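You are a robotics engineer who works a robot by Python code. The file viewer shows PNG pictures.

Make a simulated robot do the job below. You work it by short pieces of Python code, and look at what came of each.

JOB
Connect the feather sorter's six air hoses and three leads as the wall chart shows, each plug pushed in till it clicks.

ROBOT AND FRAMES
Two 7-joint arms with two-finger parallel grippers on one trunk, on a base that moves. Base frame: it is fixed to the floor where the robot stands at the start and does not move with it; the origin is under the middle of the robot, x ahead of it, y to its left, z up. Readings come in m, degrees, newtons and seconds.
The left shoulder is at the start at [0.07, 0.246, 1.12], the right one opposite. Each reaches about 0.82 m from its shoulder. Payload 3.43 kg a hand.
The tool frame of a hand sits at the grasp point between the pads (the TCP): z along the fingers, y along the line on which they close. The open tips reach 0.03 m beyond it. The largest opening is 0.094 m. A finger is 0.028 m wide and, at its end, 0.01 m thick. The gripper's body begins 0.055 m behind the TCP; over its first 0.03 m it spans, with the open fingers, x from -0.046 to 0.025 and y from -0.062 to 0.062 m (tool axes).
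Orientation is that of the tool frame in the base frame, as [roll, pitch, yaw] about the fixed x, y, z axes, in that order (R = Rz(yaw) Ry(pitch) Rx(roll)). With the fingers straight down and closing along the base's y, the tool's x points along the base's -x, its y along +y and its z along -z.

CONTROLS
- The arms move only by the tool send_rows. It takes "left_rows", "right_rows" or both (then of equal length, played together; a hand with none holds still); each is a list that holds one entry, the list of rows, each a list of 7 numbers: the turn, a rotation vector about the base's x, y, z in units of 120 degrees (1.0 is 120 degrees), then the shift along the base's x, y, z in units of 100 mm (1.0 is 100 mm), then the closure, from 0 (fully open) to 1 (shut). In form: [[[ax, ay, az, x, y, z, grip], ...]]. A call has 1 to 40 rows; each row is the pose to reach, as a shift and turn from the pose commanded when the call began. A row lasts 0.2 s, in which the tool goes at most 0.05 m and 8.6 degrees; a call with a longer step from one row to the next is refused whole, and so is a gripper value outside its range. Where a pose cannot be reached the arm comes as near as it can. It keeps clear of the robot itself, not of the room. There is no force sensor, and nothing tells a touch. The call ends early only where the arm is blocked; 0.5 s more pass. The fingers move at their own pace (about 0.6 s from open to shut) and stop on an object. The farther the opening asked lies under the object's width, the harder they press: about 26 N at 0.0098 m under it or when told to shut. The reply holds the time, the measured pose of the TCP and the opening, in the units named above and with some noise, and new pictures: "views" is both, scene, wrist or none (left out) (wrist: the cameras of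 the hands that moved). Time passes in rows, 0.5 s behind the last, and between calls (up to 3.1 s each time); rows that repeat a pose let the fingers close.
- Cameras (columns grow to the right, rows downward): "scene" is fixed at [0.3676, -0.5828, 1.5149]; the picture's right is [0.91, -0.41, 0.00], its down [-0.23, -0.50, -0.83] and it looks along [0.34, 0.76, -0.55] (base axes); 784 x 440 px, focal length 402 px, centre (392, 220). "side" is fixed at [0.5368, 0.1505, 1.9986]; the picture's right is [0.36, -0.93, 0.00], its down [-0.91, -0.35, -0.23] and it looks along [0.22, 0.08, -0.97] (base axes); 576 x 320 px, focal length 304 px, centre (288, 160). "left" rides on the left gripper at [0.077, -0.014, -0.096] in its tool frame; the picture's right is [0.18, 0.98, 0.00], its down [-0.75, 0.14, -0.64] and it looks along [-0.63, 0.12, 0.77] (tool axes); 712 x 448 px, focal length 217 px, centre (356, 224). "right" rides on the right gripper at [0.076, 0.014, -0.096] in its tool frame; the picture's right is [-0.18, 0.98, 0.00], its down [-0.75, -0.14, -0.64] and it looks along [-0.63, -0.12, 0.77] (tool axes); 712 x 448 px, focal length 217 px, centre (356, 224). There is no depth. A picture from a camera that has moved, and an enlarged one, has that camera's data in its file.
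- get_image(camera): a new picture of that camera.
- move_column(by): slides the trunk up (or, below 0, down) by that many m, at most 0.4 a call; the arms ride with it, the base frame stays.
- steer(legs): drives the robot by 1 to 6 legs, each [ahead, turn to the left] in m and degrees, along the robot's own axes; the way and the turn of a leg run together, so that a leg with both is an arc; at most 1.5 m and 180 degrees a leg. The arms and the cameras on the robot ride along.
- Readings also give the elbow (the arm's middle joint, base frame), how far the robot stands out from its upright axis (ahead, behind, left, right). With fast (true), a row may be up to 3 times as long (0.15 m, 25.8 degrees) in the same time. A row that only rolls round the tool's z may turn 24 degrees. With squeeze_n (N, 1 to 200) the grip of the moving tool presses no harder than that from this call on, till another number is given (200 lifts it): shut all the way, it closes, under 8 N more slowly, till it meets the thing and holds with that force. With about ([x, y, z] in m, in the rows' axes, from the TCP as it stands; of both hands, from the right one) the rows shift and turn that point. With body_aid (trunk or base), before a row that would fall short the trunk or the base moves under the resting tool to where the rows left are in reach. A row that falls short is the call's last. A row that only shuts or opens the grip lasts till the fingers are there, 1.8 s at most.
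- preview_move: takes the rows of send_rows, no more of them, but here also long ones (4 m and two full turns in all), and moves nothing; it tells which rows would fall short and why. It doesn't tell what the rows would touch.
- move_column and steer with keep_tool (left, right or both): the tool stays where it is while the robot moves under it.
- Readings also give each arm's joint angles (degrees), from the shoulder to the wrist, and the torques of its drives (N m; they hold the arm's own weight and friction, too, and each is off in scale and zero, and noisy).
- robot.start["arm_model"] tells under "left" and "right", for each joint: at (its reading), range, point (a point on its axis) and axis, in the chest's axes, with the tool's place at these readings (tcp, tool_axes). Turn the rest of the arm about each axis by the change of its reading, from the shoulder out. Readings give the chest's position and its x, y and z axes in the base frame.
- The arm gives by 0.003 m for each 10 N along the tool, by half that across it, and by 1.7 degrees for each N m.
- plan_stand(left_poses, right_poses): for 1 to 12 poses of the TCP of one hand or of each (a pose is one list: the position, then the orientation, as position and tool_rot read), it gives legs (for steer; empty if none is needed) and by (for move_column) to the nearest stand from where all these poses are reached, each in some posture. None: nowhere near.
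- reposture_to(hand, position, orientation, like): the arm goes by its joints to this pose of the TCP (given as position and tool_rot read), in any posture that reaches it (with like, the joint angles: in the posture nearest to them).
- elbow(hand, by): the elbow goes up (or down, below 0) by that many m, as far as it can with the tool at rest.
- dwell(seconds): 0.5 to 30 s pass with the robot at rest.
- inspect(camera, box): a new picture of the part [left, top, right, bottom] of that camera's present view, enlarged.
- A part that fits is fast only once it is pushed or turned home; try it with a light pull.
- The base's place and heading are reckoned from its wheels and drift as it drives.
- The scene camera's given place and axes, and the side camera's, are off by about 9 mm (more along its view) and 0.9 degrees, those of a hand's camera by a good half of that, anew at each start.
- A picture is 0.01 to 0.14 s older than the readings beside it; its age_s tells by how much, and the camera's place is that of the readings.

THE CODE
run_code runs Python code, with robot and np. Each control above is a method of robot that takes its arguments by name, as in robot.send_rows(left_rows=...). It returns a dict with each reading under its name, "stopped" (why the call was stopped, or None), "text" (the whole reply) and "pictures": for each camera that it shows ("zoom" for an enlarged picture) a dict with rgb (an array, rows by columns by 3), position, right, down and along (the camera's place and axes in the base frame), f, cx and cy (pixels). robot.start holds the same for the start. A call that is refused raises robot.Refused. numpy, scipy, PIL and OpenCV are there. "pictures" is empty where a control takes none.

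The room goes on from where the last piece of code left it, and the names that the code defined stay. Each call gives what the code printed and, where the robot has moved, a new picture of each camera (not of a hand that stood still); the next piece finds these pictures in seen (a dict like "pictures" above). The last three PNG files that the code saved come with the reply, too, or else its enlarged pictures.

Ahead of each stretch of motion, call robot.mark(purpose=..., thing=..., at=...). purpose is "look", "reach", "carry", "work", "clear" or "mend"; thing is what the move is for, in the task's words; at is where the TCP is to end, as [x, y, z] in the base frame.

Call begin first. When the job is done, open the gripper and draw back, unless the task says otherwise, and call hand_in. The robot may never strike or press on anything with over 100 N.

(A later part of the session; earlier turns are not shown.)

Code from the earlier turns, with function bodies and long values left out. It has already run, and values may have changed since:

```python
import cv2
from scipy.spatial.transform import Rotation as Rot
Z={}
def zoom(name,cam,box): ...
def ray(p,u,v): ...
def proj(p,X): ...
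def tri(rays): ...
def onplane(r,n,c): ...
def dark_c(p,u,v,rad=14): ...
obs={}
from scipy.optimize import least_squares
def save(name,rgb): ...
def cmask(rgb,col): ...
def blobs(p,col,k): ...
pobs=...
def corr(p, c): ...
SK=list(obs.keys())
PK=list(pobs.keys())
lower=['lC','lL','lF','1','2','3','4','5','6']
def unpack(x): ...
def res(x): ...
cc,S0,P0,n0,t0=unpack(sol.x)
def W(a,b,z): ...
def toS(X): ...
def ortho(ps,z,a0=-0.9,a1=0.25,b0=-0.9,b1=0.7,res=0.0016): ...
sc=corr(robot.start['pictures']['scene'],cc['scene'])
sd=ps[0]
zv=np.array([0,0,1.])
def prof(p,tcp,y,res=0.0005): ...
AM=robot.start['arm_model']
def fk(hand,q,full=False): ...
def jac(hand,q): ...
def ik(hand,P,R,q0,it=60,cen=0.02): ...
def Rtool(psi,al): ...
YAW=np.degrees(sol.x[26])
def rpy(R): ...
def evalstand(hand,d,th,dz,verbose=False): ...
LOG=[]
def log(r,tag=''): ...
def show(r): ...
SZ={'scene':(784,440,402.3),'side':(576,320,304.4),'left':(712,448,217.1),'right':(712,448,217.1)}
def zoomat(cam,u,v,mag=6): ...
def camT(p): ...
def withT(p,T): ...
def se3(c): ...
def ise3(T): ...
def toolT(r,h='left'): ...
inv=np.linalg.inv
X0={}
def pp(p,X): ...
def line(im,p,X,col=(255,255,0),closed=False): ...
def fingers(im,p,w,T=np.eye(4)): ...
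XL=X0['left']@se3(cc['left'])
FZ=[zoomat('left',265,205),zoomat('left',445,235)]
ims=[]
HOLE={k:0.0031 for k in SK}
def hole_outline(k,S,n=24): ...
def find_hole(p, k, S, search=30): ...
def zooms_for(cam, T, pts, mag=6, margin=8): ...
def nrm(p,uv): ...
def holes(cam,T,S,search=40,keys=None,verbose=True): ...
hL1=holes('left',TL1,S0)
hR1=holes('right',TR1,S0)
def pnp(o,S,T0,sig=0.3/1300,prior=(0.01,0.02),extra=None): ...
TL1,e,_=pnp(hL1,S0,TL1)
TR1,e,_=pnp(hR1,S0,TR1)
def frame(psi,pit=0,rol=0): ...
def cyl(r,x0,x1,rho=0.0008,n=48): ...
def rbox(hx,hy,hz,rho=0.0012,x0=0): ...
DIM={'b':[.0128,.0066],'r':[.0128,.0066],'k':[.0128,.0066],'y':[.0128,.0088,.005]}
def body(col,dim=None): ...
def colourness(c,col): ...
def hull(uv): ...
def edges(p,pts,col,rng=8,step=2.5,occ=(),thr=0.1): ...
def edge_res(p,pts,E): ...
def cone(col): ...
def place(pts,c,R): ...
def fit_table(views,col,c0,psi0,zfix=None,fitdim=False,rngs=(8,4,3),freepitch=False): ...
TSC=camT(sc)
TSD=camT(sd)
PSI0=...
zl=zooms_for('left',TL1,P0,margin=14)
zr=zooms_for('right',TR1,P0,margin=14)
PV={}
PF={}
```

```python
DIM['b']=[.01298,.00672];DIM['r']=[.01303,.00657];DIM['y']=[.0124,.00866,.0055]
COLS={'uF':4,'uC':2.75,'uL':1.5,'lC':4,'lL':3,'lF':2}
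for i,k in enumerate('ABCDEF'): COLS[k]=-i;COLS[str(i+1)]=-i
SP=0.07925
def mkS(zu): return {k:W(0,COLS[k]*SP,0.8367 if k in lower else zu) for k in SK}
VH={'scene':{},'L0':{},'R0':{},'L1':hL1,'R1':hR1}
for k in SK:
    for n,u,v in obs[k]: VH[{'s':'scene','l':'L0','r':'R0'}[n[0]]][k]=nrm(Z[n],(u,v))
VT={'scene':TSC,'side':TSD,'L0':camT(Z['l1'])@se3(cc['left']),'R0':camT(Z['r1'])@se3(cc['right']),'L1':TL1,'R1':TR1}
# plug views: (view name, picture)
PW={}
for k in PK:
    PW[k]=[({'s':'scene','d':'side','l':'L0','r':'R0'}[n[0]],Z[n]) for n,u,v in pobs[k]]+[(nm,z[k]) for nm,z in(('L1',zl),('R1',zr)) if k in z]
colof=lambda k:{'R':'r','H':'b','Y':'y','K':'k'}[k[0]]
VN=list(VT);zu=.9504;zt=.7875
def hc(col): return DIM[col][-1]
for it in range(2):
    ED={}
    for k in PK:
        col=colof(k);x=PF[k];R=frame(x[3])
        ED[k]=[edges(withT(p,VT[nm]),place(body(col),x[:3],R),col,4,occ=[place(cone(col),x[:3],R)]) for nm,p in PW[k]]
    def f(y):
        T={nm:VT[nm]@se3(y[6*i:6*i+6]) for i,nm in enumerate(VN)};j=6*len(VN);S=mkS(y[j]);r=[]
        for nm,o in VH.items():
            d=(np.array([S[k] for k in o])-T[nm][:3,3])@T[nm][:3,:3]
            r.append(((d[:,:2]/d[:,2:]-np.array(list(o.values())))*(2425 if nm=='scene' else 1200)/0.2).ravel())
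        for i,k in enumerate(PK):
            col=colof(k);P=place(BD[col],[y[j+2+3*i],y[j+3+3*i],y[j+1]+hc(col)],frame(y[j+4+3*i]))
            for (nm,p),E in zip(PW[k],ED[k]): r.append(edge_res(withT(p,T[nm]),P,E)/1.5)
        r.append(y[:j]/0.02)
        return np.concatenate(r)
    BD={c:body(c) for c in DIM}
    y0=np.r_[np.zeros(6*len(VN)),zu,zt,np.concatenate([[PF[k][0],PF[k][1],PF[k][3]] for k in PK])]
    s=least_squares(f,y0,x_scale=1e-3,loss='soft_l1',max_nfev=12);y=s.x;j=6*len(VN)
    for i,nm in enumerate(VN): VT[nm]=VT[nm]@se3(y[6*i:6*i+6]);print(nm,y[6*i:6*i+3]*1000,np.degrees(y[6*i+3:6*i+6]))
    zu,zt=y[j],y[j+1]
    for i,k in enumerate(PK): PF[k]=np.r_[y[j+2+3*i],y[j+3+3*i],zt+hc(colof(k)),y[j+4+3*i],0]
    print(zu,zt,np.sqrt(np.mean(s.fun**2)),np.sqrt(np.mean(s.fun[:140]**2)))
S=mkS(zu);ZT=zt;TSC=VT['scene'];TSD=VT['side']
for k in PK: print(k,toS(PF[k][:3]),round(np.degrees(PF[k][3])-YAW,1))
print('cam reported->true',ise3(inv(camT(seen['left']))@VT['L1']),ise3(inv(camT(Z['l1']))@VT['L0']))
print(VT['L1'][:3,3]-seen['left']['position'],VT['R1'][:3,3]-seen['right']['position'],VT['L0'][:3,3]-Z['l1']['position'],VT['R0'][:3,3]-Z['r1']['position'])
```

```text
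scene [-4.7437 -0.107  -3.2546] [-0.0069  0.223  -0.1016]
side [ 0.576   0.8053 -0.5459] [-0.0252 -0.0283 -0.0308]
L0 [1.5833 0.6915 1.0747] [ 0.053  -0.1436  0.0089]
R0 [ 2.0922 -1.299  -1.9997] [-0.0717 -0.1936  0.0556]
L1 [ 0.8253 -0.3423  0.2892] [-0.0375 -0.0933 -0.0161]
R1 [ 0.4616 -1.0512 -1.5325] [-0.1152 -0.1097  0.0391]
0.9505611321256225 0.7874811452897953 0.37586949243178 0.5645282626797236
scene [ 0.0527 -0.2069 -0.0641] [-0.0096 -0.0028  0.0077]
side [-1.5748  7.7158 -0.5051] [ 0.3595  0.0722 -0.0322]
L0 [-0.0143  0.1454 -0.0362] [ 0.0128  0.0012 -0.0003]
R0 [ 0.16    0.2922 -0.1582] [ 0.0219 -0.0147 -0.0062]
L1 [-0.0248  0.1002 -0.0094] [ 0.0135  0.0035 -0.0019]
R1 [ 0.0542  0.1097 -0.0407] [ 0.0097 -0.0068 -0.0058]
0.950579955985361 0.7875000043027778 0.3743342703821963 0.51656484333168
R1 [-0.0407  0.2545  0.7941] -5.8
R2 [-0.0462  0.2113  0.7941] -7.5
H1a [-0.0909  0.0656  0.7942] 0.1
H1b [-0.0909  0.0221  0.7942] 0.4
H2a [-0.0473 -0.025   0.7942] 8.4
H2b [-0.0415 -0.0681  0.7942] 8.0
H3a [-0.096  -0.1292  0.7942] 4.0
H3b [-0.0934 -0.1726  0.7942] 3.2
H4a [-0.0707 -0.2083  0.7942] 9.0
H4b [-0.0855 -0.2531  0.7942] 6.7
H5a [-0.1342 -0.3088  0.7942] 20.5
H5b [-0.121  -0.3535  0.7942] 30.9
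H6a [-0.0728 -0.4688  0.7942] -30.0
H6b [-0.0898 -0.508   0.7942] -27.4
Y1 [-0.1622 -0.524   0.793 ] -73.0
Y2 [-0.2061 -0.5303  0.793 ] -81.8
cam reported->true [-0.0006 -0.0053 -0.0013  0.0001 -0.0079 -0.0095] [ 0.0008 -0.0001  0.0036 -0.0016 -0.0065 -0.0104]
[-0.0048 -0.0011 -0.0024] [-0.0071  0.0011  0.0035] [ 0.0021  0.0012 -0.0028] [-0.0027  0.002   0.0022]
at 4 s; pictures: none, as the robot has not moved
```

```python
from scipy.interpolate import PchipInterpolator
from scipy.spatial.transform import Slerp
def mkT(P,R): T=np.eye(4);T[:3,:3]=R;T[:3,3]=P;return T
CMD={h:toolT(LOG[-1],h) for h in('left','right')};GRIP={'left':0.,'right':0.}
for h in CMD: CMD[h][:3,:3]=Rtool(-4.87,0)
def path(h,wps,grips=None,v=0.035,w=6.0,n=None,gspan=(0,1),minrows=2):
    # smooth path from the commanded pose through waypoints (4x4, robot frame); eased in and out
    T0=CMD[h];Ts=[T0]+list(wps)
    Q=np.array([np.r_[Rot.from_matrix(T[:3,:3]@T0[:3,:3].T).as_rotvec(),T[:3,3]-T0[:3,3]] for T in Ts])
    seg=np.maximum(np.maximum(np.linalg.norm(np.diff(Q[:,3:],axis=0),axis=1)/v,np.degrees(np.linalg.norm(np.diff(Q[:,:3],axis=0),axis=1))/w),1e-3)
    s=np.r_[0,np.cumsum(seg)];sp=PchipInterpolator(s,Q) if len(Ts)>2 else (lambda t:Q[0]+np.outer(t/s[-1],Q[1]-Q[0]))
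    N=n or max(minrows,int(np.ceil(s[-1]+(1.5 if s[-1]>1 else 0))))
    while True:
        vel=np.minimum(np.minimum(np.arange(1,N+1),np.arange(N,0,-1)),2.5);t=np.cumsum(vel)/vel.sum()*s[-1]
        q=sp(t);dq=np.diff(np.vstack([np.zeros(6),q]),axis=0)
        if np.linalg.norm(dq[:,3:],axis=1).max()<0.048 and np.degrees(np.linalg.norm(dq[:,:3],axis=1)).max()<8.2: break
        N+=1
    g0=GRIP[h]
    if grips is None: g=np.full(N,g0)
    elif np.isscalar(grips): g=g0+(grips-g0)*np.clip((t/s[-1]-gspan[0])/(gspan[1]-gspan[0]),0,1)
    else: g=np.interp(t,s,[g0]+list(grips))
    return np.c_[np.degrees(q[:,:3])/120,q[:,3:]*10,g]
def endpose(h,row):
    T=CMD[h].copy();T[:3,:3]=Rot.from_rotvec(np.radians(row[:3]*120)).as_matrix()@T[:3,:3];T[:3,3]+=row[3:6]/10;return T
def send(left=None,right=None,tag='',**kw):
    a={}
    if left is not None:a['left_rows']=[np.array(left).tolist()]
    if right is not None:a['right_rows']=[np.array(right).tolist()]
    r=robot.send_rows(**a,**kw)
    for h,rows in(('left',left),('right',right)):
        if rows is not None: CMD[h]=endpose(h,np.array(rows[-1]));GRIP[h]=float(rows[-1][6])
    r['cmd']=CMD['left'].copy();log(r,tag)
    h='left' if left is not None else 'right'
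    d=toolT(r,h)[:3,3]-CMD[h][:3,3];e=np.degrees(Rot.from_matrix(toolT(r,h)[:3,:3]@CMD[h][:3,:3].T).as_rotvec())
    print(tag,'t',r['t'],'stopped',r['stopped'],'err mm',(d*1000).round(1),'deg',e.round(1),'w',r[h+'_grip_width'],'q',r[h+'_joint angles'],'tq',r[h+'_joint torques'],'chest z',r['chest position'][2])
    if r['stopped'] or np.linalg.norm(d)>0.01: print(r['text'])
    return r
def prev(left=None,right=None):
    a={}
    if left is not None:a['left_rows']=[np.array(left).tolist()]
    if right is not None:a['right_rows']=[np.array(right).tolist()]
    t=robot.preview_move(**a)['text'];print(t);return t.startswith('every row')
AL=22.
def grasp_T(x,col,al=AL,clear=0.0007,margin=0.002):
    a=np.radians(al);e=np.array([np.cos(x[3]),np.sin(x[3]),0])
    P=np.array(x[:3])+e*(DIM[col][0]-margin-(0.03*np.sin(a)+0.014*np.cos(a)));P[2]=ZT+clear+0.03*np.cos(a)+0.014*np.sin(a)
    return mkT(P,Rtool(np.degrees(x[3]),al))
def sh(T,d): T=T.copy();T[:3,3]+=d;return T
YW=np.eye(4);YW[:3,3]=[0.005,0,0]      # true -> robot frame, first guess
G=grasp_T(PF['H6a'],'b');pre=YW@sh(G,-G[:3,2]*0.04)
mid=mkT(W(-0.13,-0.33,0.98),Rtool(-15,18))
Lr=path('left',[mid,pre],grips=0.68,gspan=(0.2,0.9));N=len(Lr)
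Rr=path('right',[mkT([0.48,-0.55,1.03],CMD['right'][:3,:3])],n=N-3);Rr=np.vstack([Rr]+[Rr[-1]]*(N-len(Rr)))
print(N,len(Rr),pre[:3,3]);prev(Lr,Rr)
```

```text
20 20 [ 0.8121 -0.1177  0.8583]
left hand would fall short: row 4, 5, 6, 7, 8, 9, 10, 11, 12, 13, 14, 15, 16, 17, 18, 19, 20 (row 4: the arm would meet the robot's body; short by 0.038 m and 2.0 degrees; another posture of the arm reaches the last pose; with body_aid the robot looks for a place from which the rows are in reach)
right hand would fall short: row 8, 9, 10, 11, 12, 13, 14, 15, 16, 17, 18, 19, 20 (row 8: joint 1, 7 at its end (1 is at the shoulder); short by 0.01 m and 0.0 degrees; another posture of the arm reaches the last pose; with body_aid the robot looks for a place from which the rows are in reach)
at 4 s; pictures: scene, side
```

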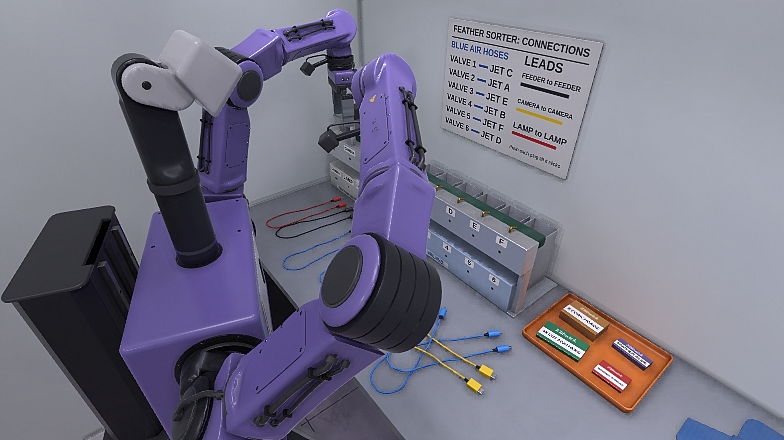

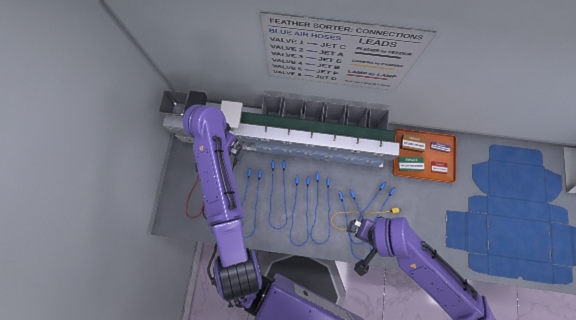

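```python
for P,yw,al in[([0.55,-0.55,1.0],-45,0),([0.55,-0.58,0.98],-30,10),([0.6,-0.62,0.95],-20,15),([0.5,-0.6,0.95],-50,20),([0.45,-0.62,0.95],-60,20)]:
    Rr=path('right',[mkT(P,Rtool(yw,al))]);print(P,yw,al,len(Rr),end=' ');prev(right=Rr)
    Rb=Rot.from_euler('z',-4.87,degrees=True).as_matrix();c=np.array([.2522,-.0091,1.0397]);q=np.array(LOG[-1]['right_joint angles'])
    for row in Rr:
        T=endpose('right',row);q,e=ik('right',Rb.T@(T[:3,3]-c),Rb.T@T[:3,:3],q,6,cen=0.005)
    pts=fk('right',q,True)[2]@Rb.T+c
    print(q.round(0),e,pts[3],pp(withT(seen['scene'],TSC),np.vstack([pts[[3,5]],P])).round(0).tolist())
```

```text
[0.55, -0.55, 1.0] -45 0 17 right hand would fall short: row 12, 13, 14, 15, 16, 17 (row 12: joint 1, 7 at its end (1 is at the shoulder); short by 0.027 m and 2.0 degrees; another posture of the arm reaches the last pose; with body_aid the robot looks for a place from which the rows are in reach)
[  71.  105.  131.  110.   48.  140. -172.] 0.06964926937814606 [ 0.2346 -0.5417  1.0749] [[161.0, 863.0], [615.0, 532.0], [553.0, 610.0]]
[0.55, -0.58, 0.98] -30 10 18 right hand would fall short: row 11, 12, 13, 14, 15, 16, 17, 18 (row 11: joint 1, 7 at its end (1 is at the shoulder); short by 0.018 m and 1.0 degrees; another posture of the arm reaches the last pose; with body_aid the robot looks for a place from which the rows are in reach)
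[  67.  114.  128.  113.   63.  113. -172.] 0.08953518184984101 [ 0.1957 -0.5263  1.0943] [[73.0, 874.0], [591.0, 588.0], [571.0, 656.0]]
[0.6, -0.62, 0.95] -20 15 19 right hand would fall short: row 11, 12, 13, 14, 15, 16, 17, 18, 19 (row 11: joint 1, 7 at its end (1 is at the shoulder); short by 0.027 m and 1.0 degrees; another posture of the arm reaches the last pose; with body_aid the robot looks for a place from which the rows are in reach)
[  90.  104.  105.  103.   54.  110. -172.] 0.15257256608509207 [ 0.2347 -0.5438  1.0471] [[175.0, 866.0], [659.0, 648.0], [635.0, 687.0]]
[0.5, -0.6, 0.95] -50 20 19 right hand would fall short: row 12 (row 12: joint 1, 7 at its end (1 is at the shoulder); short by 0.031 m and 2.0 degrees; another posture of the arm reaches the last pose; with body_aid the robot looks for a place from which the rows are in reach)
[  94.  125.  104.  125.   48.  111. -172.] 1.9468406161337596e-05 [ 0.1388 -0.5022  1.0366] [[13.0, 872.0], [493.0, 634.0], [537.0, 728.0]]
[0.45, -0.62, 0.95] -60 20 20 right hand would fall short: row 11, 12, 13, 14, 15, 16, 17, 18, 19, 20 (row 11: joint 1, 6, 7 at its end (1 is at the shoulder); short by 0.004 m and 0.0 degrees; another posture of the arm reaches the last pose; with body_aid the robot looks for a place from which the rows are in reach)
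[  93.  133.  105.  126.   47.  112. -169.] 1.9249108107242496e-05 [ 0.1062 -0.4767  1.0377] [[-38.0, 845.0], [454.0, 699.0], [506.0, 806.0]]
at 4 s; pictures: scene, side
```

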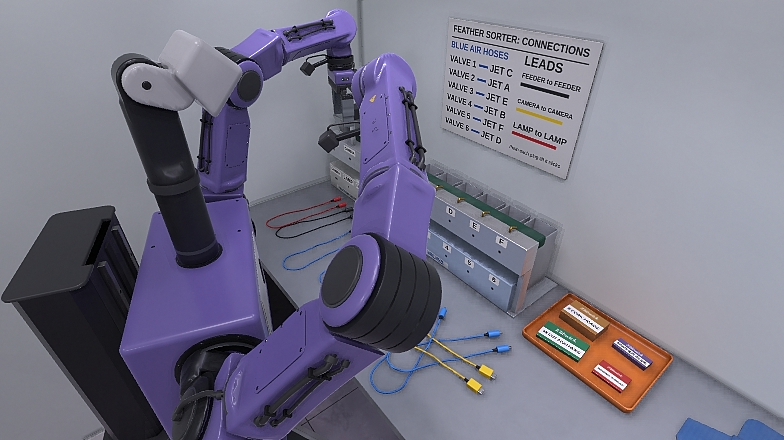

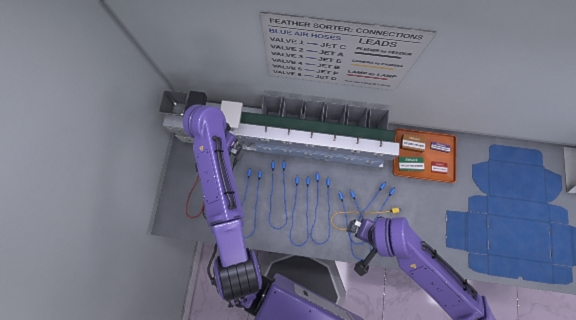

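```python
Rb=Rot.from_euler('z',-4.87,degrees=True).as_matrix();CH=np.array([.2522,-.0091,1.0397])
def sim(h,rows,q=None):
    q=np.array(LOG[-1][h+'_joint angles'] if q is None else q);Q=[]
    for row in rows:
        T=endpose(h,row);q,e=ik(h,Rb.T@(T[:3,3]-CH),Rb.T@T[:3,:3],q,6,cen=0.005);Q.append(np.r_[q,e*1000])
    return np.array(Q)
for P,yw,al in[([0.55,-0.6,1.0],-90,10),([0.5,-0.62,0.97],-90,20),([0.55,-0.62,0.95],-80,20),([0.6,-0.6,0.95],-75,10)]:
    Rr=path('right',[mkT(P,Rtool(yw,al))]);print(P,yw,al,len(Rr),end=' ');prev(right=Rr)
    q=sim('right',Rr)[-1]
    pts=fk('right',q,True)[2]@Rb.T+CH
    print(q.round(0),pts[3],pp(withT(seen['scene'],TSC),np.vstack([pts[[3,5]],P])).round(0).tolist())
```

```text
[0.55, -0.6, 1.0] -90 10 18 right hand would fall short: row 13, 14, 15, 16, 17, 18 (row 13: joint 1, 6 at its end (1 is at the shoulder); short by 0.036 m and 5.0 degrees; another posture of the arm reaches the last pose; with body_aid the robot looks for a place from which the rows are in reach)
[ 170.  130.    6.  144. -128.  164. -172.  556.] [ 0.2793 -0.4843  0.855 ] [[276.0, 720.0], [428.0, 413.0], [594.0, 682.0]]
[0.5, -0.62, 0.97] -90 20 19 right hand would fall short: row 12, 13, 14, 15, 16, 17, 18, 19 (row 12: joint 1, 6 at its end (1 is at the shoulder); short by 0.036 m and 5.0 degrees; another posture of the arm reaches the last pose; with body_aid the robot looks for a place from which the rows are in reach)
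[ 170.  147.   45.  138.  -97.  164. -172.  388.] [ 0.2666 -0.4335  0.8083] [[263.0, 671.0], [457.0, 534.0], [559.0, 761.0]]
[0.55, -0.62, 0.95] -80 20 19 every row is in reach
[ 123.  108.   79.  114.   15.  139. -158.    0.] [ 0.2283 -0.5397  1.0015] [[185.0, 858.0], [586.0, 580.0], [596.0, 723.0]]
[0.6, -0.6, 0.95] -75 10 19 every row is in reach
[ 139.   98.   61.  104.   25.  139. -159.    0.] [ 0.2776 -0.5499  1.0191] [[256.0, 828.0], [652.0, 557.0], [617.0, 659.0]]
at 4 s; pictures: scene, side
```

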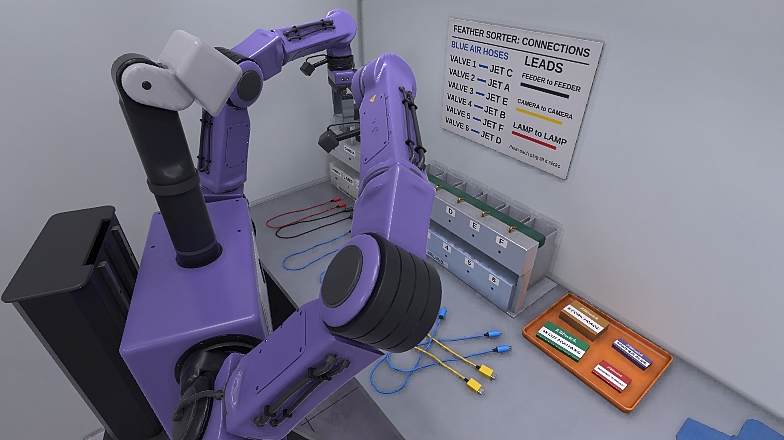

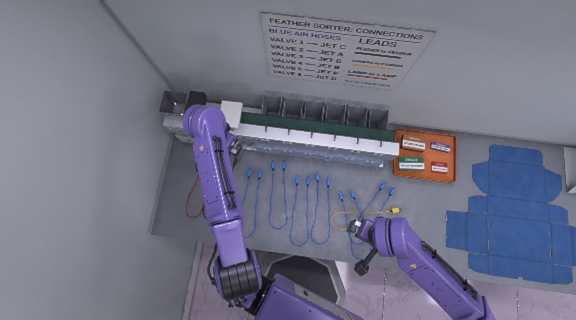

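```python
robot.mark(purpose='clear',thing='right arm out of the way of the hoses',at=[0.55,-0.62,0.95])
r=send(right=path('right',[mkT([0.55,-0.62,0.95],Rtool(-80,20))]),tag='park')
prev(Lr);print(sim('left',Lr)[::3].round(0))
```

```text
park t 8.7 stopped None err mm [1.  0.  0.6] deg [-0.1  0.2  0.1] w 0.0938 q [113.3, 107.3, 86.3, 114.4, 20.8, 134.6, -154.0] tq [4.29, -5.3, 11.24, 0.63, -0.29, -0.24, 0.15] chest z 1.0395
left hand would fall short: row 4, 5, 6, 7, 8, 9, 10, 11, 12, 13, 14, 15, 16, 17, 18, 19, 20 (row 4: the arm would meet the robot's body; short by 0.038 m and 2.0 degrees; another posture of the arm reaches the last pose; with body_aid the robot looks for a place from which the rows are in reach)
[[ 170.   -7.  -42.   86.   48. -110.   -6.    0.]
 [ 170.  -23.  -38.  101.   59. -102.  -10.   32.]
 [ 170.  -23.  -18.  111.   57.  -88.   -5.  158.]
 [ 170.  -22.    3.  114.   46.  -70.    4.  189.]
 [ 170.  -17.   17.  108.   29.  -53.   17.   55.]
 [ 161.  -22.   23.   98.   20.  -43.   25.    0.]
 [ 142.  -23.   24.   83.    1.  -38.   39.   29.]]
at 9 s; pictures: scene, right, side
```

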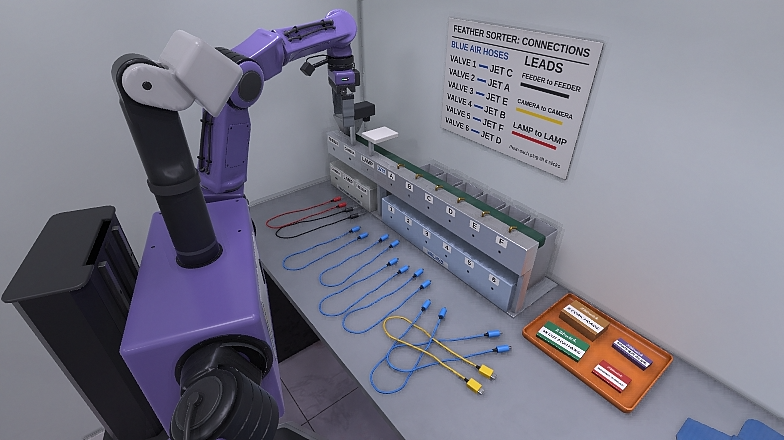

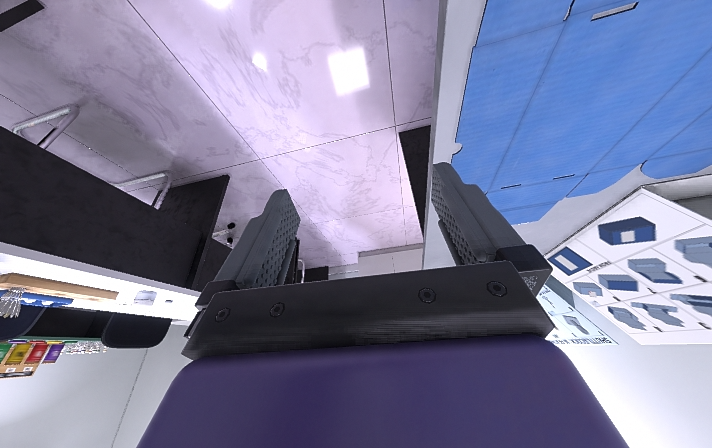

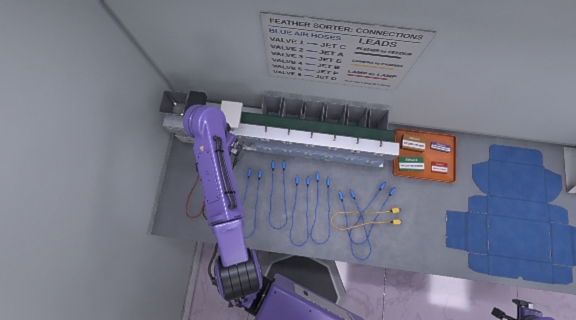

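```python
for wps in([mkT(W(-0.13,0.0,0.97),Rtool(0,18)),mkT(W(-0.12,-0.3,0.93),Rtool(-10,22))],
           [mkT(W(-0.12,0.08,1.0),Rtool(5,15)),mkT(W(-0.12,-0.15,0.93),Rtool(0,22))],
           [mkT(W(-0.12,0.1,0.95),Rtool(5,20)),mkT(W(-0.12,-0.15,0.9),Rtool(0,22))]):
    Lr=path('left',wps+[pre],grips=0.68,gspan=(0.2,0.9));print(len(Lr),end=' ');prev(Lr);print(sim('left',Lr)[::4].round(0))
```

```text
22 left hand would fall short: row 5, 6, 7, 8, 9, 10, 11, 12, 13, 14, 15, 16, 17, 18, 19, 20, 21, 22 (row 5: the arm would meet the robot's body; short by 0.033 m and 3.0 degrees; another posture of the arm reaches the last pose; with body_aid the robot looks for a place from which the rows are in reach)
[[ 170.   -7.  -44.   89.   46. -105.   -9.    0.]
 [ 170.  -22.  -42.  124.   55.  -66.  -36.    7.]
 [ 170.  -23.  -23.  137.   61.  -50.  -36.  103.]
 [ 170.  -22.    5.  130.   48.  -37.  -11.  134.]
 [ 166.  -23.   18.  109.   29.  -34.   14.    9.]
 [ 142.  -23.   23.   83.    2.  -37.   39.   33.]]
23 left hand would fall short: row 8, 9, 10, 11, 12, 13, 14, 15, 16, 17, 18, 19, 20, 21, 22, 23 (row 8: the arm would meet the robot's body; short by 0.02 m and 1.0 degrees; another posture of the arm reaches the last pose; with body_aid the robot looks for a place from which the rows are in reach)
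[[ 170.   -7.  -44.   89.   46. -105.   -9.    0.]
 [ 170.  -17.  -47.  121.   50.  -66.  -33.    0.]
 [ 170.  -23.  -32.  134.   62.  -50.  -40.   29.]
 [ 170.  -23.   -0.  132.   52.  -34.  -17.   84.]
 [ 165.  -23.   14.  115.   34.  -28.    8.   14.]
 [ 146.  -23.   21.   90.    7.  -34.   35.   33.]]
24 left hand would fall short: row 12, 13, 14, 15, 16, 17, 18, 19, 20, 21, 22, 23, 24 (row 12: the arm would meet the robot's body; short by 0.041 m and 1.0 degrees; another posture of the arm reaches the last pose; with body_aid the robot looks for a place from which the rows are in reach)
[[ 170.   -7.  -44.   89.   46. -104.  -10.    0.]
 [ 169.  -13.  -48.  124.   51.  -58.  -42.    0.]
 [ 168.  -12.  -41.  134.   61.  -41.  -56.    0.]
 [ 170.  -23.  -10.  136.   66.  -32.  -38.   27.]
 [ 167.  -23.   10.  122.   44.  -25.   -4.   15.]
 [ 152.  -23.   19.   98.   15.  -30.   27.   36.]]
at 9 s; pictures: scene, side
```

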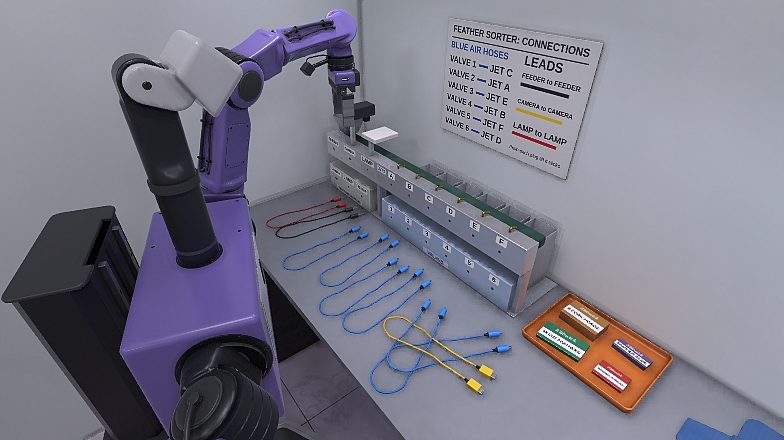

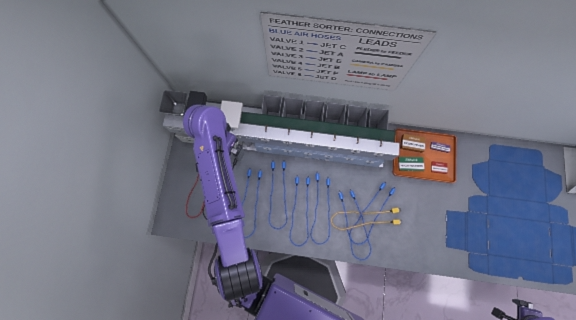

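```python
RG=np.array(AM['left']['range'])
def swivel(q):
    pts=fk('left',q,True)[2];s,e,w=pts[1],pts[3],pts[5];u=(w-s)/np.linalg.norm(w-s)
    up=zv-u*(u@zv);up/=np.linalg.norm(up);out=np.cross(up,u);d=e-s
    return np.degrees(np.arctan2(d@out,d@up))
def iksw(T,sw,q0):
    P=Rb.T@(T[:3,3]-CH);R=Rb.T@T[:3,:3]
    def f(q):
        p,r=fk('left',q);return np.r_[(p-P)*1000,Rot.from_matrix(r@R.T).as_rotvec()*200,(swivel(q)-sw)*0.5]
    s=least_squares(f,np.clip(q0,RG[:,0]+1,RG[:,1]-1),bounds=(RG[:,0],RG[:,1]),max_nfev=60);return s.x,np.linalg.norm(s.fun)
print('now',swivel(LOG[-1]['left_joint angles']))
tasks={k:YW@mkT(S[k]-n0*0.027+[0,0,.027],Rtool(YAW,22)) for k in ['lC','uF','lF','1','A','3','C','4','6','F']}
for k in['H5a','H5b','H6a','H6b','Y2','H3a','H1a','R1']: tasks[k]=YW@grasp_T(PF[k],colof(k))
for sw in(45,65):
  for br,q0 in(('q6>0',[120,40,50,110,80,60,-40]),('q6<0',[120,40,50,110,-80,-60,100])):
    print(sw,br)
    for k,T in tasks.items():
        q,e=iksw(T,sw,q0);print('  ',k,q.round(0),round(e,1),toS(Rb@fk('left',q,True)[2][3]+CH).round(2))
```

```text
now -13.566327843411738
45 q6>0
   lC [ 170.   45.  -42.   98.  117.   24. -172.] 57.6 [-0.35  0.18  1.22]
   uF [ 170.   30.  -41.   98.  125.   30. -172.] 91.4 [-0.36  0.12  1.27]
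   lF [ 170.   38.  -30.  110.  124.   29. -172.] 14.0 [-0.35  0.15  1.25]
   1 [ 163.   48.   -1.  118.   86.   48. -135.] 0.0 [-0.32  0.17  1.22]
   A [ 170.   62.   16.  112.   77.   83. -154.] 12.7 [-0.34  0.21  1.18]
   3 [ 139.   36.   30.  111.   81.   58. -117.] 0.0 [-0.25  0.08  1.21]
   C [ 152.   35.   32.  107.   93.   70. -134.] 0.0 [-0.29  0.1   1.25]
   4 [ 130.   26.   40.  102.   82.   63. -114.] 0.0 [-0.23  0.03  1.2 ]
   6 [ 116.    2.   51.   72.   86.   73. -119.] 0.0 [-0.22 -0.11  1.15]
   F [ 125.    3.   56.   68.   89.   86. -132.] 0.0 [-0.24 -0.1   1.19]
   H5a [124.  10.  50. 106.  75.  76. -76.] 0.0 [-0.22 -0.06  1.18]
   H5b [118.   1.  53.  91.  79.  83. -76.] 0.0 [-0.22 -0.11  1.16]
   H6a [ 113.   -4.   52.   74.   90.   58. -134.] 0.0 [-0.22 -0.13  1.14]
   H6b [ 111.  -11.   53.   66.   91.   62. -133.] 0.0 [-0.24 -0.17  1.12]
   Y2 [ 113.   -5.   59.   85.   97.   47. -172.] 9.7 [-0.23 -0.14  1.14]
   H3a [144.  39.  23. 129.  66.  57. -95.] 0.0 [-0.26  0.11  1.21]
   H1a [ 170.   32.  -27.  132.   89.   18. -122.] 11.2 [-0.35  0.13  1.27]
   R1 [ 170.   44.  -43.  108.  116.   17. -172.] 40.8 [-0.35  0.18  1.23]
45 q6<0
   lC [170.  47. -46.  86.  -3. -41. -24.] 11.5 [-0.35  0.19  1.21]
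   uF [ 11. 131. 139.  83. -22. -64.   0.] 0.0 [-0.41  0.21  1.22]
   lF [  9. 124. 147. 110. -60. -46.  37.] 3.8 [-0.39  0.23  1.19]
   1 [164.  48.  -1. 118. -69. -48.  70.] 0.0 [-0.32  0.17  1.22]
   A [170.  62.  16. 113. -55. -83.  74.] 12.8 [-0.34  0.21  1.18]
   3 [139.  36.  30. 111. -68. -58.  93.] 0.0 [-0.25  0.09  1.21]
   C [152.  35.  32. 107. -48. -70.  84.] 0.0 [-0.29  0.1   1.25]
   4 [130.  26.  40. 102. -64. -63. 100.] 0.0 [-0.23  0.03  1.2 ]
   6 [116.   2.  51.  72. -54. -73. 101.] 0.0 [-0.22 -0.11  1.15]
   F [125.   3.  56.  68. -41. -86.  98.] 0.0 [-0.24 -0.1   1.19]
   H5a [124.  10.  50. 106. -62. -76. 146.] 0.0 [-0.22 -0.06  1.18]
   H5b [118.   1.  53.  91. -53. -83. 152.] 0.0 [-0.22 -0.11  1.16]
   H6a [113.  -4.  52.  74. -59. -58.  76.] 0.0 [-0.22 -0.13  1.14]
   H6b [111. -11.  53.  66. -56. -62.  80.] 0.0 [-0.24 -0.17  1.12]
   Y2 [116.  -7.  55.  82. -48. -45.  23.] 0.0 [-0.24 -0.15  1.15]
   H3a [144.  39.  23. 130. -84. -57. 115.] 0.0 [-0.26  0.11  1.21]
   H1a [  9. 125. 147. 132. -87. -44.  71.] 2.9 [-0.39  0.22  1.2 ]
   R1 [ 14. 123. 129. 101. -46. -38.   2.] 0.0 [-0.4   0.24  1.18]
65 q6>0
   lC [ 170.   45.  -41.   97.  116.   25. -172.] 60.2 [-0.35  0.18  1.22]
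   uF [ 170.   30.  -41.   98.  124.   31. -172.] 93.6 [-0.36  0.13  1.27]
   lF [ 170.   39.  -30.  109.  123.   30. -172.] 21.9 [-0.35  0.16  1.25]
   1 [ 161.   66.    9.  118.   68.   67. -140.] 0.0 [-0.32  0.22  1.15]
   A [ 170.   66.   18.  113.   73.   86. -155.] 3.8 [-0.34  0.22  1.16]
   3 [ 124.   49.   50.  111.   62.   76. -123.] 0.0 [-0.23  0.13  1.14]
   C [ 137.   48.   53.  107.   72.   88. -137.] 0.0 [-0.26  0.13  1.18]
   4 [ 116.   37.   59.  102.   62.   80. -120.] 0.0 [-0.2   0.06  1.13]
   6 [ 106.    8.   68.   72.   64.   86. -122.] 0.0 [-0.2  -0.08  1.11]
   F [ 115.    8.   73.   68.   66.   99. -134.] 0.0 [-0.21 -0.08  1.15]
   H5a [109.  19.  65. 106.  55.  95. -84.] 0.0 [-0.19 -0.03  1.12]
   H5b [105.   9.  67.  91.  57. 100. -82.] 0.0 [-0.19 -0.08  1.11]
   H6a [ 102.    3.   67.   74.   68.   71. -137.] 0.0 [-0.2  -0.11  1.09]
   H6b [ 101.   -6.   68.   66.   68.   74. -136.] 0.0 [-0.22 -0.15  1.08]
   Y2 [ 107.   -1.   66.   85.   85.   54. -172.] 9.2 [-0.21 -0.13  1.11]
   H3a [ 129.   56.   40.  129.   51.   77. -106.] 0.0 [-0.25  0.16  1.14]
   H1a [ 170.   34.  -26.  131.   87.   20. -122.] 20.8 [-0.35  0.13  1.26]
   R1 [ 170.   44.  -42.  108.  116.   17. -172.] 44.6 [-0.35  0.18  1.23]
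65 q6<0
   lC [ 35. 112. 125.  87. -52. -61.  12.] 0.0 [-0.42  0.27  1.12]
   uF [ 27. 120. 141.  83. -38. -75.  13.] 0.0 [-0.42  0.25  1.17]
   lF [ 23. 113. 142. 110. -68. -60.  44.] 0.0 [-0.4   0.26  1.14]
   1 [161.  66.   9. 118. -76. -67.  76.] 0.0 [-0.32  0.22  1.15]
   A [170.  66.  18. 113. -57. -86.  75.] 3.9 [-0.34  0.22  1.16]
   3 [124.  49.  50. 111. -75. -76. 100.] 0.0 [-0.23  0.13  1.14]
   C [137.  48.  52. 107. -56. -88.  95.] 0.0 [-0.26  0.13  1.18]
   4 [116.  37.  59. 102. -72. -80. 106.] 0.0 [-0.2   0.06  1.13]
   6 [106.   8.  68.  72. -66. -86. 108.] 0.0 [-0.2  -0.08  1.11]
   F [115.   8.  73.  68. -54. -99. 106.] 0.0 [-0.21 -0.08  1.15]
   H5a [109.  19.  65. 106. -68. -95. 154.] 0.0 [-0.19 -0.03  1.12]
   H5b [ 105.    9.   67.   91.  -61. -100.  160.] 0.0 [-0.19 -0.08  1.11]
   H6a [102.   3.  67.  74. -72. -71.  82.] 0.0 [-0.2  -0.11  1.09]
   H6b [101.  -6.  68.  66. -70. -74.  86.] 0.0 [-0.22 -0.15  1.08]
   Y2 [104.  -1.  69.  82. -64. -58.  33.] 0.0 [-0.21 -0.13  1.1 ]
   H3a [129.  56.  40. 130. -85. -77. 117.] 0.0 [-0.25  0.16  1.14]
   H1a [ 26. 114. 136. 132. -88. -59.  72.] 0.0 [-0.41  0.26  1.14]
   R1 [ 44. 114. 114. 101. -62. -54.  16.] 0.0 [-0.43  0.27  1.11]
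at 9 s; pictures: none, as the robot has not moved
```

```python
q0=np.array(LOG[-1]['left_joint angles'])
for Tt in(pre,mkT(YW[:3,3]+W(-0.15,-0.40,0.93),Rtool(YAW-30,22))):
    q1,e=iksw(Tt,45,[113,-4,52,74,-59,-58,76]);print(q1.round(0),e)
    for s in np.linspace(0,1,11):
        P,R,pts,_=fk('left',q0+(q1-q0)*s,True);print(round(s,1),toS(Rb@(P+R[:,2]*0.03)+CH).round(3),(Rb@R[:,2]).round(2),toS(Rb@pts[3]+CH).round(2))
```

```text
[118.  -1.  54.  80. -57. -61.  78.] 1.3864777505615628e-12
0.0 [-0.086  0.092  1.136] [ 0.  0. -1.] [-0.4  -0.03  1.32]
0.1 [-0.059  0.061  1.096] [-0.1   0.13 -0.99] [-0.37 -0.04  1.31]
0.2 [-0.035  0.027  1.055] [-0.16  0.25 -0.96] [-0.35 -0.06  1.3 ]
0.3 [-0.014 -0.013  1.014] [-0.16  0.36 -0.92] [-0.33 -0.07  1.29]
0.4 [ 0.001 -0.059  0.972] [-0.11  0.44 -0.89] [-0.31 -0.08  1.27]
0.5 [ 0.01  -0.114  0.93 ] [-0.03  0.47 -0.88] [-0.29 -0.09  1.26]
0.6 [ 0.01  -0.176  0.892] [ 0.07  0.45 -0.89] [-0.27 -0.09  1.24]
0.7 [-0.    -0.244  0.859] [ 0.17  0.38 -0.91] [-0.26 -0.1   1.22]
0.8 [-0.02  -0.316  0.836] [ 0.26  0.26 -0.93] [-0.25 -0.11  1.2 ]
0.9 [-0.049 -0.39   0.825] [ 0.32  0.09 -0.94] [-0.24 -0.11  1.18]
1.0 [-0.083 -0.461  0.831] [ 0.36 -0.11 -0.93] [-0.23 -0.12  1.16]
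[132.  11.  58. 100. -54. -66.  86.] 5.184699628515555e-13
0.0 [-0.086  0.092  1.136] [ 0.  0. -1.] [-0.4  -0.03  1.32]
0.1 [-0.069  0.062  1.089] [-0.12  0.08 -0.99] [-0.37 -0.04  1.31]
0.2 [-0.057  0.03   1.045] [-0.2   0.18 -0.96] [-0.36 -0.04  1.31]
0.3 [-0.048 -0.006  1.003] [-0.22  0.28 -0.94] [-0.34 -0.04  1.3 ]
0.4 [-0.042 -0.047  0.966] [-0.2   0.35 -0.91] [-0.32 -0.05  1.29]
0.5 [-0.042 -0.094  0.932] [-0.13  0.4  -0.91] [-0.3  -0.05  1.28]
0.6 [-0.046 -0.149  0.904] [-0.03  0.4  -0.91] [-0.29 -0.05  1.27]
0.7 [-0.057 -0.209  0.885] [ 0.08  0.35 -0.93] [-0.28 -0.05  1.26]
0.8 [-0.076 -0.274  0.876] [ 0.19  0.25 -0.95] [-0.27 -0.05  1.24]
0.9 [-0.102 -0.342  0.881] [ 0.29  0.09 -0.95] [-0.25 -0.05  1.23]
1.0 [-0.135 -0.407  0.902] [ 0.36 -0.11 -0.93] [-0.24 -0.05  1.22]
at 9 s; pictures: none, as the robot has not moved
```

```python
def toolpts(P,R):
    L=np.array([[x,y,z] for x in(-.014,.014) for y in(-.06,.06) for z in(.03,-.05)]+[[-.046,y,z] for y in(-.04,.04) for z in(-.07,-.11)]+[[.095,-.014,-.096],[-.05,0,-.19],[.05,0,-.19]])
    return L@R.T+P
def clearance(X):
    s=np.array([toS(x) for x in X]);top=np.where(s[:,1]>0.05,1.13,1.03)
    return np.minimum(np.hypot(np.maximum(-s[:,0],0),np.maximum(s[:,2]-top,0)),s[:,2]-ZT).min()
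for a,b,z in[(-0.2,-0.3,0.98),(-0.22,-0.35,1.0),(-0.2,-0.38,1.02),(-0.18,-0.38,1.05)]:
  for sw in(40,):
    Tt=mkT(YW[:3,3]+W(a,b,z),Rtool(YAW-25,20));q1,e=iksw(Tt,sw,[113,-4,52,74,-59,-58,76])
    cl=[]
    for s in np.linspace(0,1,11):
        P,R=fk('left',q0+(q1-q0)*s);cl.append(clearance(toolpts(Rb@P+CH,Rb@R)))
    print(a,b,z,sw,q1.round(0),round(e,1),np.round(cl,2))
```

```text
-0.2 -0.3 0.98 40 [151.  25.  54. 121. -43. -68.  89.] 0.0 [0.05 0.05 0.01 0.05 0.03 0.03 0.04 0.07 0.09 0.12 0.15]
-0.22 -0.35 1.0 40 [147.  18.  62. 113. -39. -74.  94.] 0.0 [0.05 0.05 0.03 0.04 0.04 0.03 0.04 0.07 0.1  0.14 0.17]
-0.2 -0.38 1.02 40 [145.  13.  63. 103. -36. -78.  91.] 0.0 [0.05 0.04 0.02 0.03 0.03 0.04 0.04 0.06 0.09 0.11 0.15]
-0.18 -0.38 1.05 40 [146.  13.  63.  97. -31. -82.  87.] 0.0 [0.05 0.04 0.02 0.03 0.02 0.03 0.04 0.05 0.07 0.1  0.13]
at 9 s; pictures: none, as the robot has not moved
```

```python
def clearance(X):
    s=np.array([toS(x) for x in X]);top=np.where((s[:,1]>0.06),np.where(s[:,1]>0.17,1.12,1.08),1.025)
    return np.minimum(np.hypot(np.maximum(-s[:,0],0),np.maximum(s[:,2]-top,0)),s[:,2]-ZT).min()
out=[]
for a in(-0.2,-0.26):
 for b in(-0.25,-0.33,-0.4):
  for z in(0.98,1.08):
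   for al in(0,20):
    for sw in(20,35,50):
     Tt=mkT(YW[:3,3]+W(a,b,z),Rtool(YAW-25,al));q1,e=iksw(Tt,sw,[113,-4,52,74,-59,-58,76])
     if e>0.1: continue
     cl=[]
     for s in np.linspace(0,1,21):
        P,R=fk('left',q0+(q1-q0)*s);cl.append(clearance(toolpts(Rb@P+CH,Rb@R)))
     out.append((round(min(cl),3),a,b,z,al,sw,q1.round(0).tolist()))
for o in sorted(out)[::-1][:14]: print(o)
```

```text
(np.float64(0.055), -0.26, -0.25, 1.08, 20, 35, [170.0, 34.0, 57.0, 125.0, -20.0, -84.0, 87.0])
(np.float64(0.052), -0.2, -0.25, 1.08, 20, 35, [170.0, 30.0, 48.0, 118.0, -22.0, -79.0, 75.0])
(np.float64(0.052), -0.26, -0.25, 1.08, 0, 35, [165.0, 27.0, 53.0, 113.0, 1.0, -97.0, 80.0])
(np.float64(0.052), -0.26, -0.25, 0.98, 20, 35, [164.0, 31.0, 52.0, 136.0, -39.0, -66.0, 92.0])
(np.float64(0.051), -0.26, -0.25, 1.08, 0, 50, [152.0, 34.0, 67.0, 113.0, -5.0, -106.0, 94.0])
(np.float64(0.05), -0.26, -0.25, 1.08, 20, 50, [154.0, 40.0, 72.0, 125.0, -26.0, -96.0, 100.0])
(np.float64(0.05), -0.26, -0.25, 0.98, 0, 20, [170.0, 16.0, 39.0, 124.0, -2.0, -70.0, 62.0])
(np.float64(0.048), -0.2, -0.25, 1.08, 20, 50, [156.0, 38.0, 62.0, 118.0, -29.0, -91.0, 87.0])
(np.float64(0.048), -0.2, -0.25, 1.08, 0, 50, [151.0, 31.0, 60.0, 104.0, -7.0, -106.0, 85.0])
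(np.float64(0.048), -0.26, -0.25, 0.98, 0, 35, [159.0, 26.0, 48.0, 124.0, -14.0, -77.0, 77.0])
(np.float64(0.047), -0.2, -0.25, 1.08, 0, 35, [162.0, 24.0, 46.0, 104.0, 0.0, -98.0, 72.0])
(np.float64(0.047), -0.26, -0.33, 1.08, 20, 35, [158.0, 21.0, 67.0, 112.0, -24.0, -85.0, 94.0])
(np.float64(0.046), -0.26, -0.33, 0.98, 20, 20, [164.0, 10.0, 53.0, 123.0, -29.0, -57.0, 85.0])
(np.float64(0.044), -0.2, -0.25, 0.98, 0, 20, [165.0, 13.0, 33.0, 115.0, -2.0, -71.0, 54.0])
at 9 s; pictures: none, as the robot has not moved
```

```python
Tt=mkT(YW[:3,3]+W(-0.22,-0.25,1.08),Rtool(YAW-25,20));q1,e=iksw(Tt,45,[113,-4,52,74,-59,-58,76]);print(q1.round(0))
robot.mark(purpose='reach',thing='air hose plug for valve 6',at=[float(v) for v in (YW@G)[:3,3]])
r=robot.reposture_to(hand='left',position=[float(v) for v in Tt[:3,3]],orientation=[float(v) for v in rpy(Tt[:3,:3])],like=[float(v) for v in q1])
CMD['left']=Tt.copy();r['cmd']=Tt.copy();log(r,'reposture');show(r);print(Tt[:3,3],rpy(Tt[:3,:3]))
Lr=path('left',[sh(pre,-G[:3,2]*0.05+[-.01,0.02,0]),pre],grips=0.68,gspan=(0.0,0.8));print(len(Lr));prev(Lr)
```

```text
[161.  37.  60. 121. -26. -88.  87.]
t 11.9; stopped None; left_position [0.646, 0.0528, 1.0796]; left_tool_rot [-179.9, 20.0, 168.4]; left_grip_width 0.094; left_joint angles [160.7, 37.1, 60.1, 120.5, -26.6, -88.4, 87.5]; left_joint torques [5.25, -2.29, 6.07, -6.1, -0.32, -0.07, 0.12]; left_elbow [0.4517, 0.3764, 1.2671]; right_position [0.5512, -0.6195, 0.9505]; right_tool_rot [-179.8, 20.1, 100.3]; right_elbow [0.2257, -0.5411, 1.0139]; robot x, y, heading [0.2515, -0.0131, -4.7]; chest position [0.2525, -0.0093, 1.0395]; 
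[0.6452 0.053  1.08  ] [np.float64(180.0), np.float64(20.000000000000004), np.float64(168.40747181128648)]
11
every row is in reach
at 12 s; pictures: scene, left, side
```

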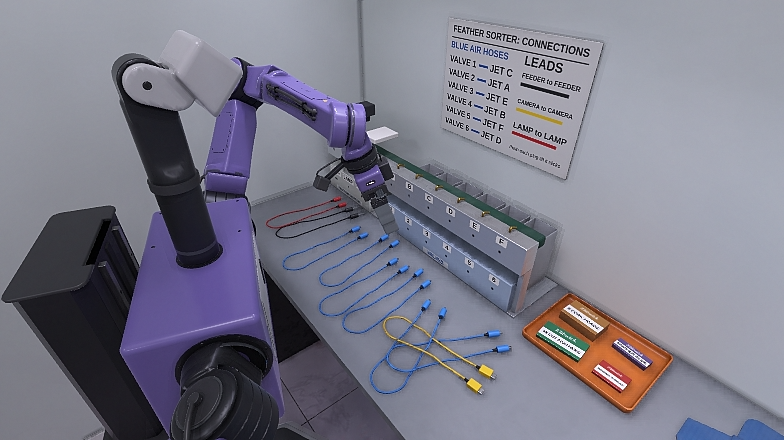

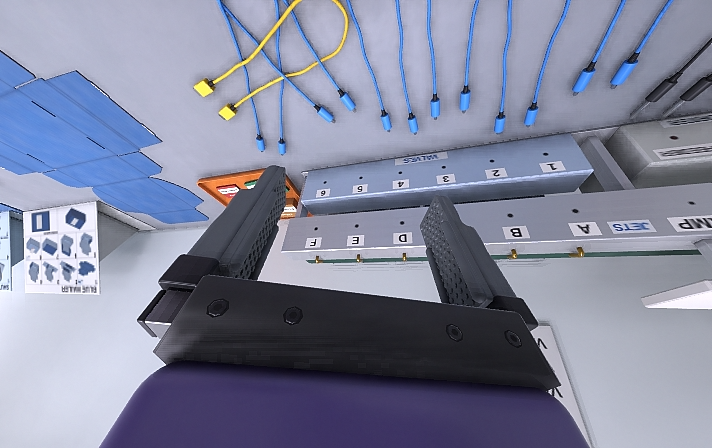

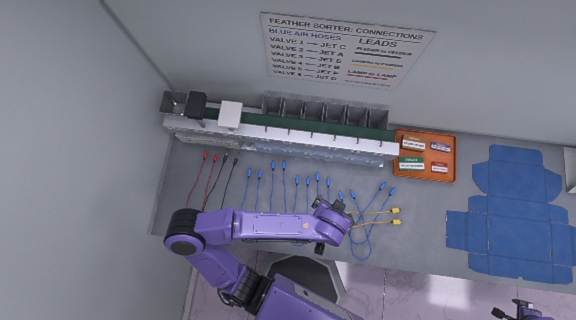

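```python
XN=inv(toolT(LOG[-1]))@camT(seen['left'])
XL=inv(toolT(LOG[1]))@camT(withT(seen['left'],VT['L1']));XL=X0['left']@se3(np.array([0.0008,-0.0001,0.0036,-0.0016,-0.0065,-0.0104]))
FIX=[]   # (commanded pose, reading, camera pose in the true frame, tag)
def fix(tag='',search=40,keys=None,keep=True,verbose=False):
    T0=inv(YW)@CMD['left']@XL
    o=holes('left',T0,S,search,keys,verbose)
    T,e,C=pnp(o,S,T0,prior=(0.003,0.006))
    d=T@inv(XL);d0=inv(YW)@CMD['left']
    print('fix',tag,list(o),'rms',round(e,2),'tool - cmd (a,b,z) mm',((toS(d[:3,3])-toS(d0[:3,3]))*1000).round(2),'deg',np.degrees(Rot.from_matrix(d[:3,:3]@d0[:3,:3].T).as_rotvec()).round(2),'sd',(np.sqrt(np.diag(C))[:3]*1000).round(2))
    if keep: FIX.append(dict(cmd=CMD['left'].copy(),r=LOG[-1],T=T,o=o,tag=tag))
    return T,o
T,o=fix('wp',search=60)
FZ0=[zoomat('left',265,195),zoomat('left',445,228)]
r=send(Lr,tag='pre H6a')
T,o=fix('pre H6a',search=60)
FZ1=[zoomat('left',325,205),zoomat('left',385,215)]
```

```text
fix wp ['uL', 'lF', 'A', 'B', 'D', 'E', 'F', '1', '2', '3', '4', '5', '6'] rms 0.08 tool - cmd (a,b,z) mm [-0.93  2.6   1.33] deg [ 0.15  0.14 -0.01] sd [0.11 0.2  0.09]
pre H6a t 14.7 stopped None err mm [-1.8  1.  -0.3] deg [0.1 0.1 0.1] w 0.0296 q [116.0, 1.0, 57.0, 80.1, -59.7, -63.8, 80.2] tq [11.59, 2.81, 8.45, -4.29, -0.3, -0.04, 0.16] chest z 1.0397
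fix pre H6a ['6'] rms 0.0 tool - cmd (a,b,z) mm [0.32 5.44 0.28] deg [0.08 0.   0.19] sd [1.86 1.21 3.02]
at 15 s; pictures: scene, left, side, 121_zoom.png, 122_zoom.png, 123_zoom.png
```

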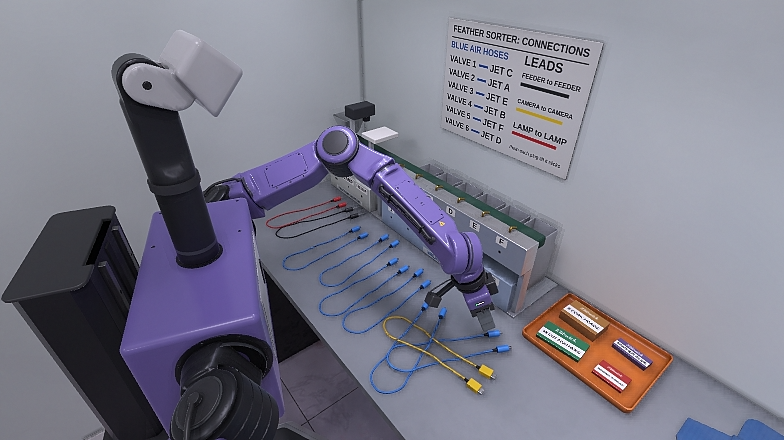

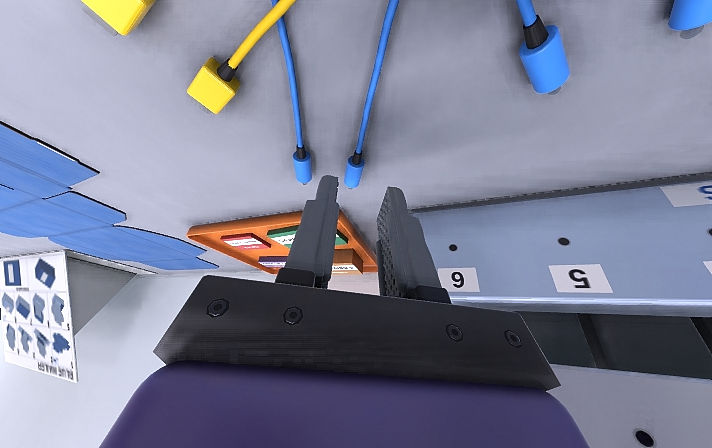

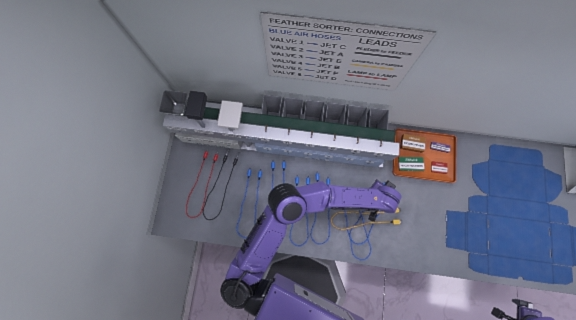

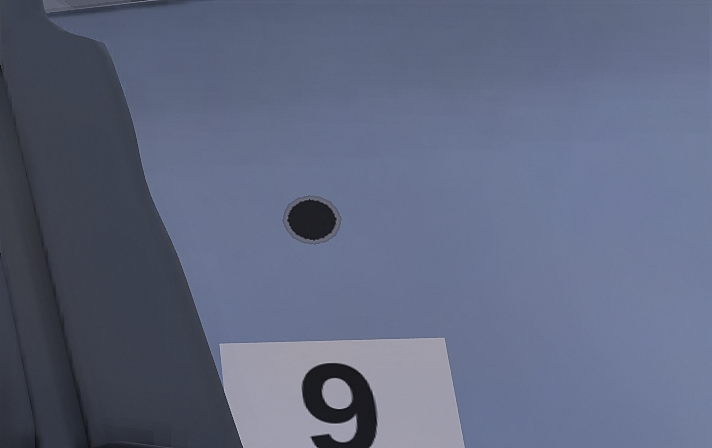

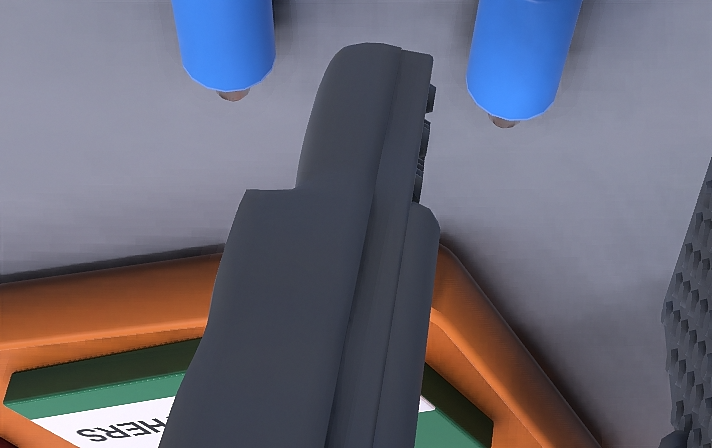

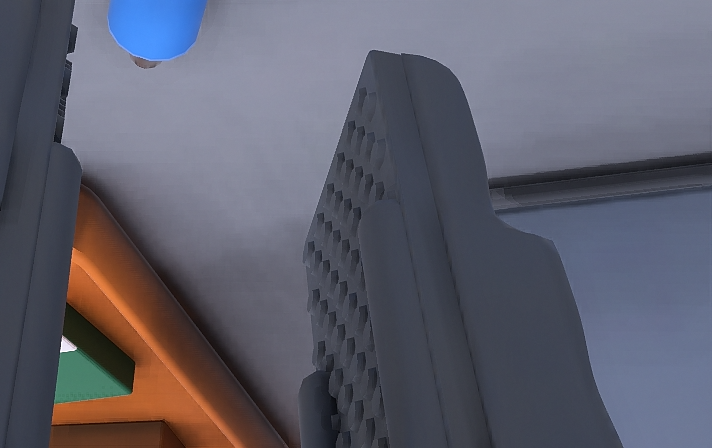

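```python
def crop(p,u,v,r=60,k=4,gam=0.7):
    im=np.pad(p['rgb'],((r,r),(r,r),(0,0)))[int(v):int(v)+2*r,int(u):int(u)+2*r]
    return cv2.resize((255*(im/255.)**gam).astype(np.uint8),None,fx=k,fy=k,interpolation=cv2.INTER_CUBIC)
save('fa',np.hstack([FZ0[0]['rgb'],FZ0[1]['rgb']]))
for p in FZ0+FZ1: print(p['f'],p['cx'],p['cy'])
```

```text
1296.6 896.6 394.2
1296.6 -178.6 197.1
1296.6 538.2 334.5
1296.6 179.8 274.8
at 15 s; pictures: fa.png
```

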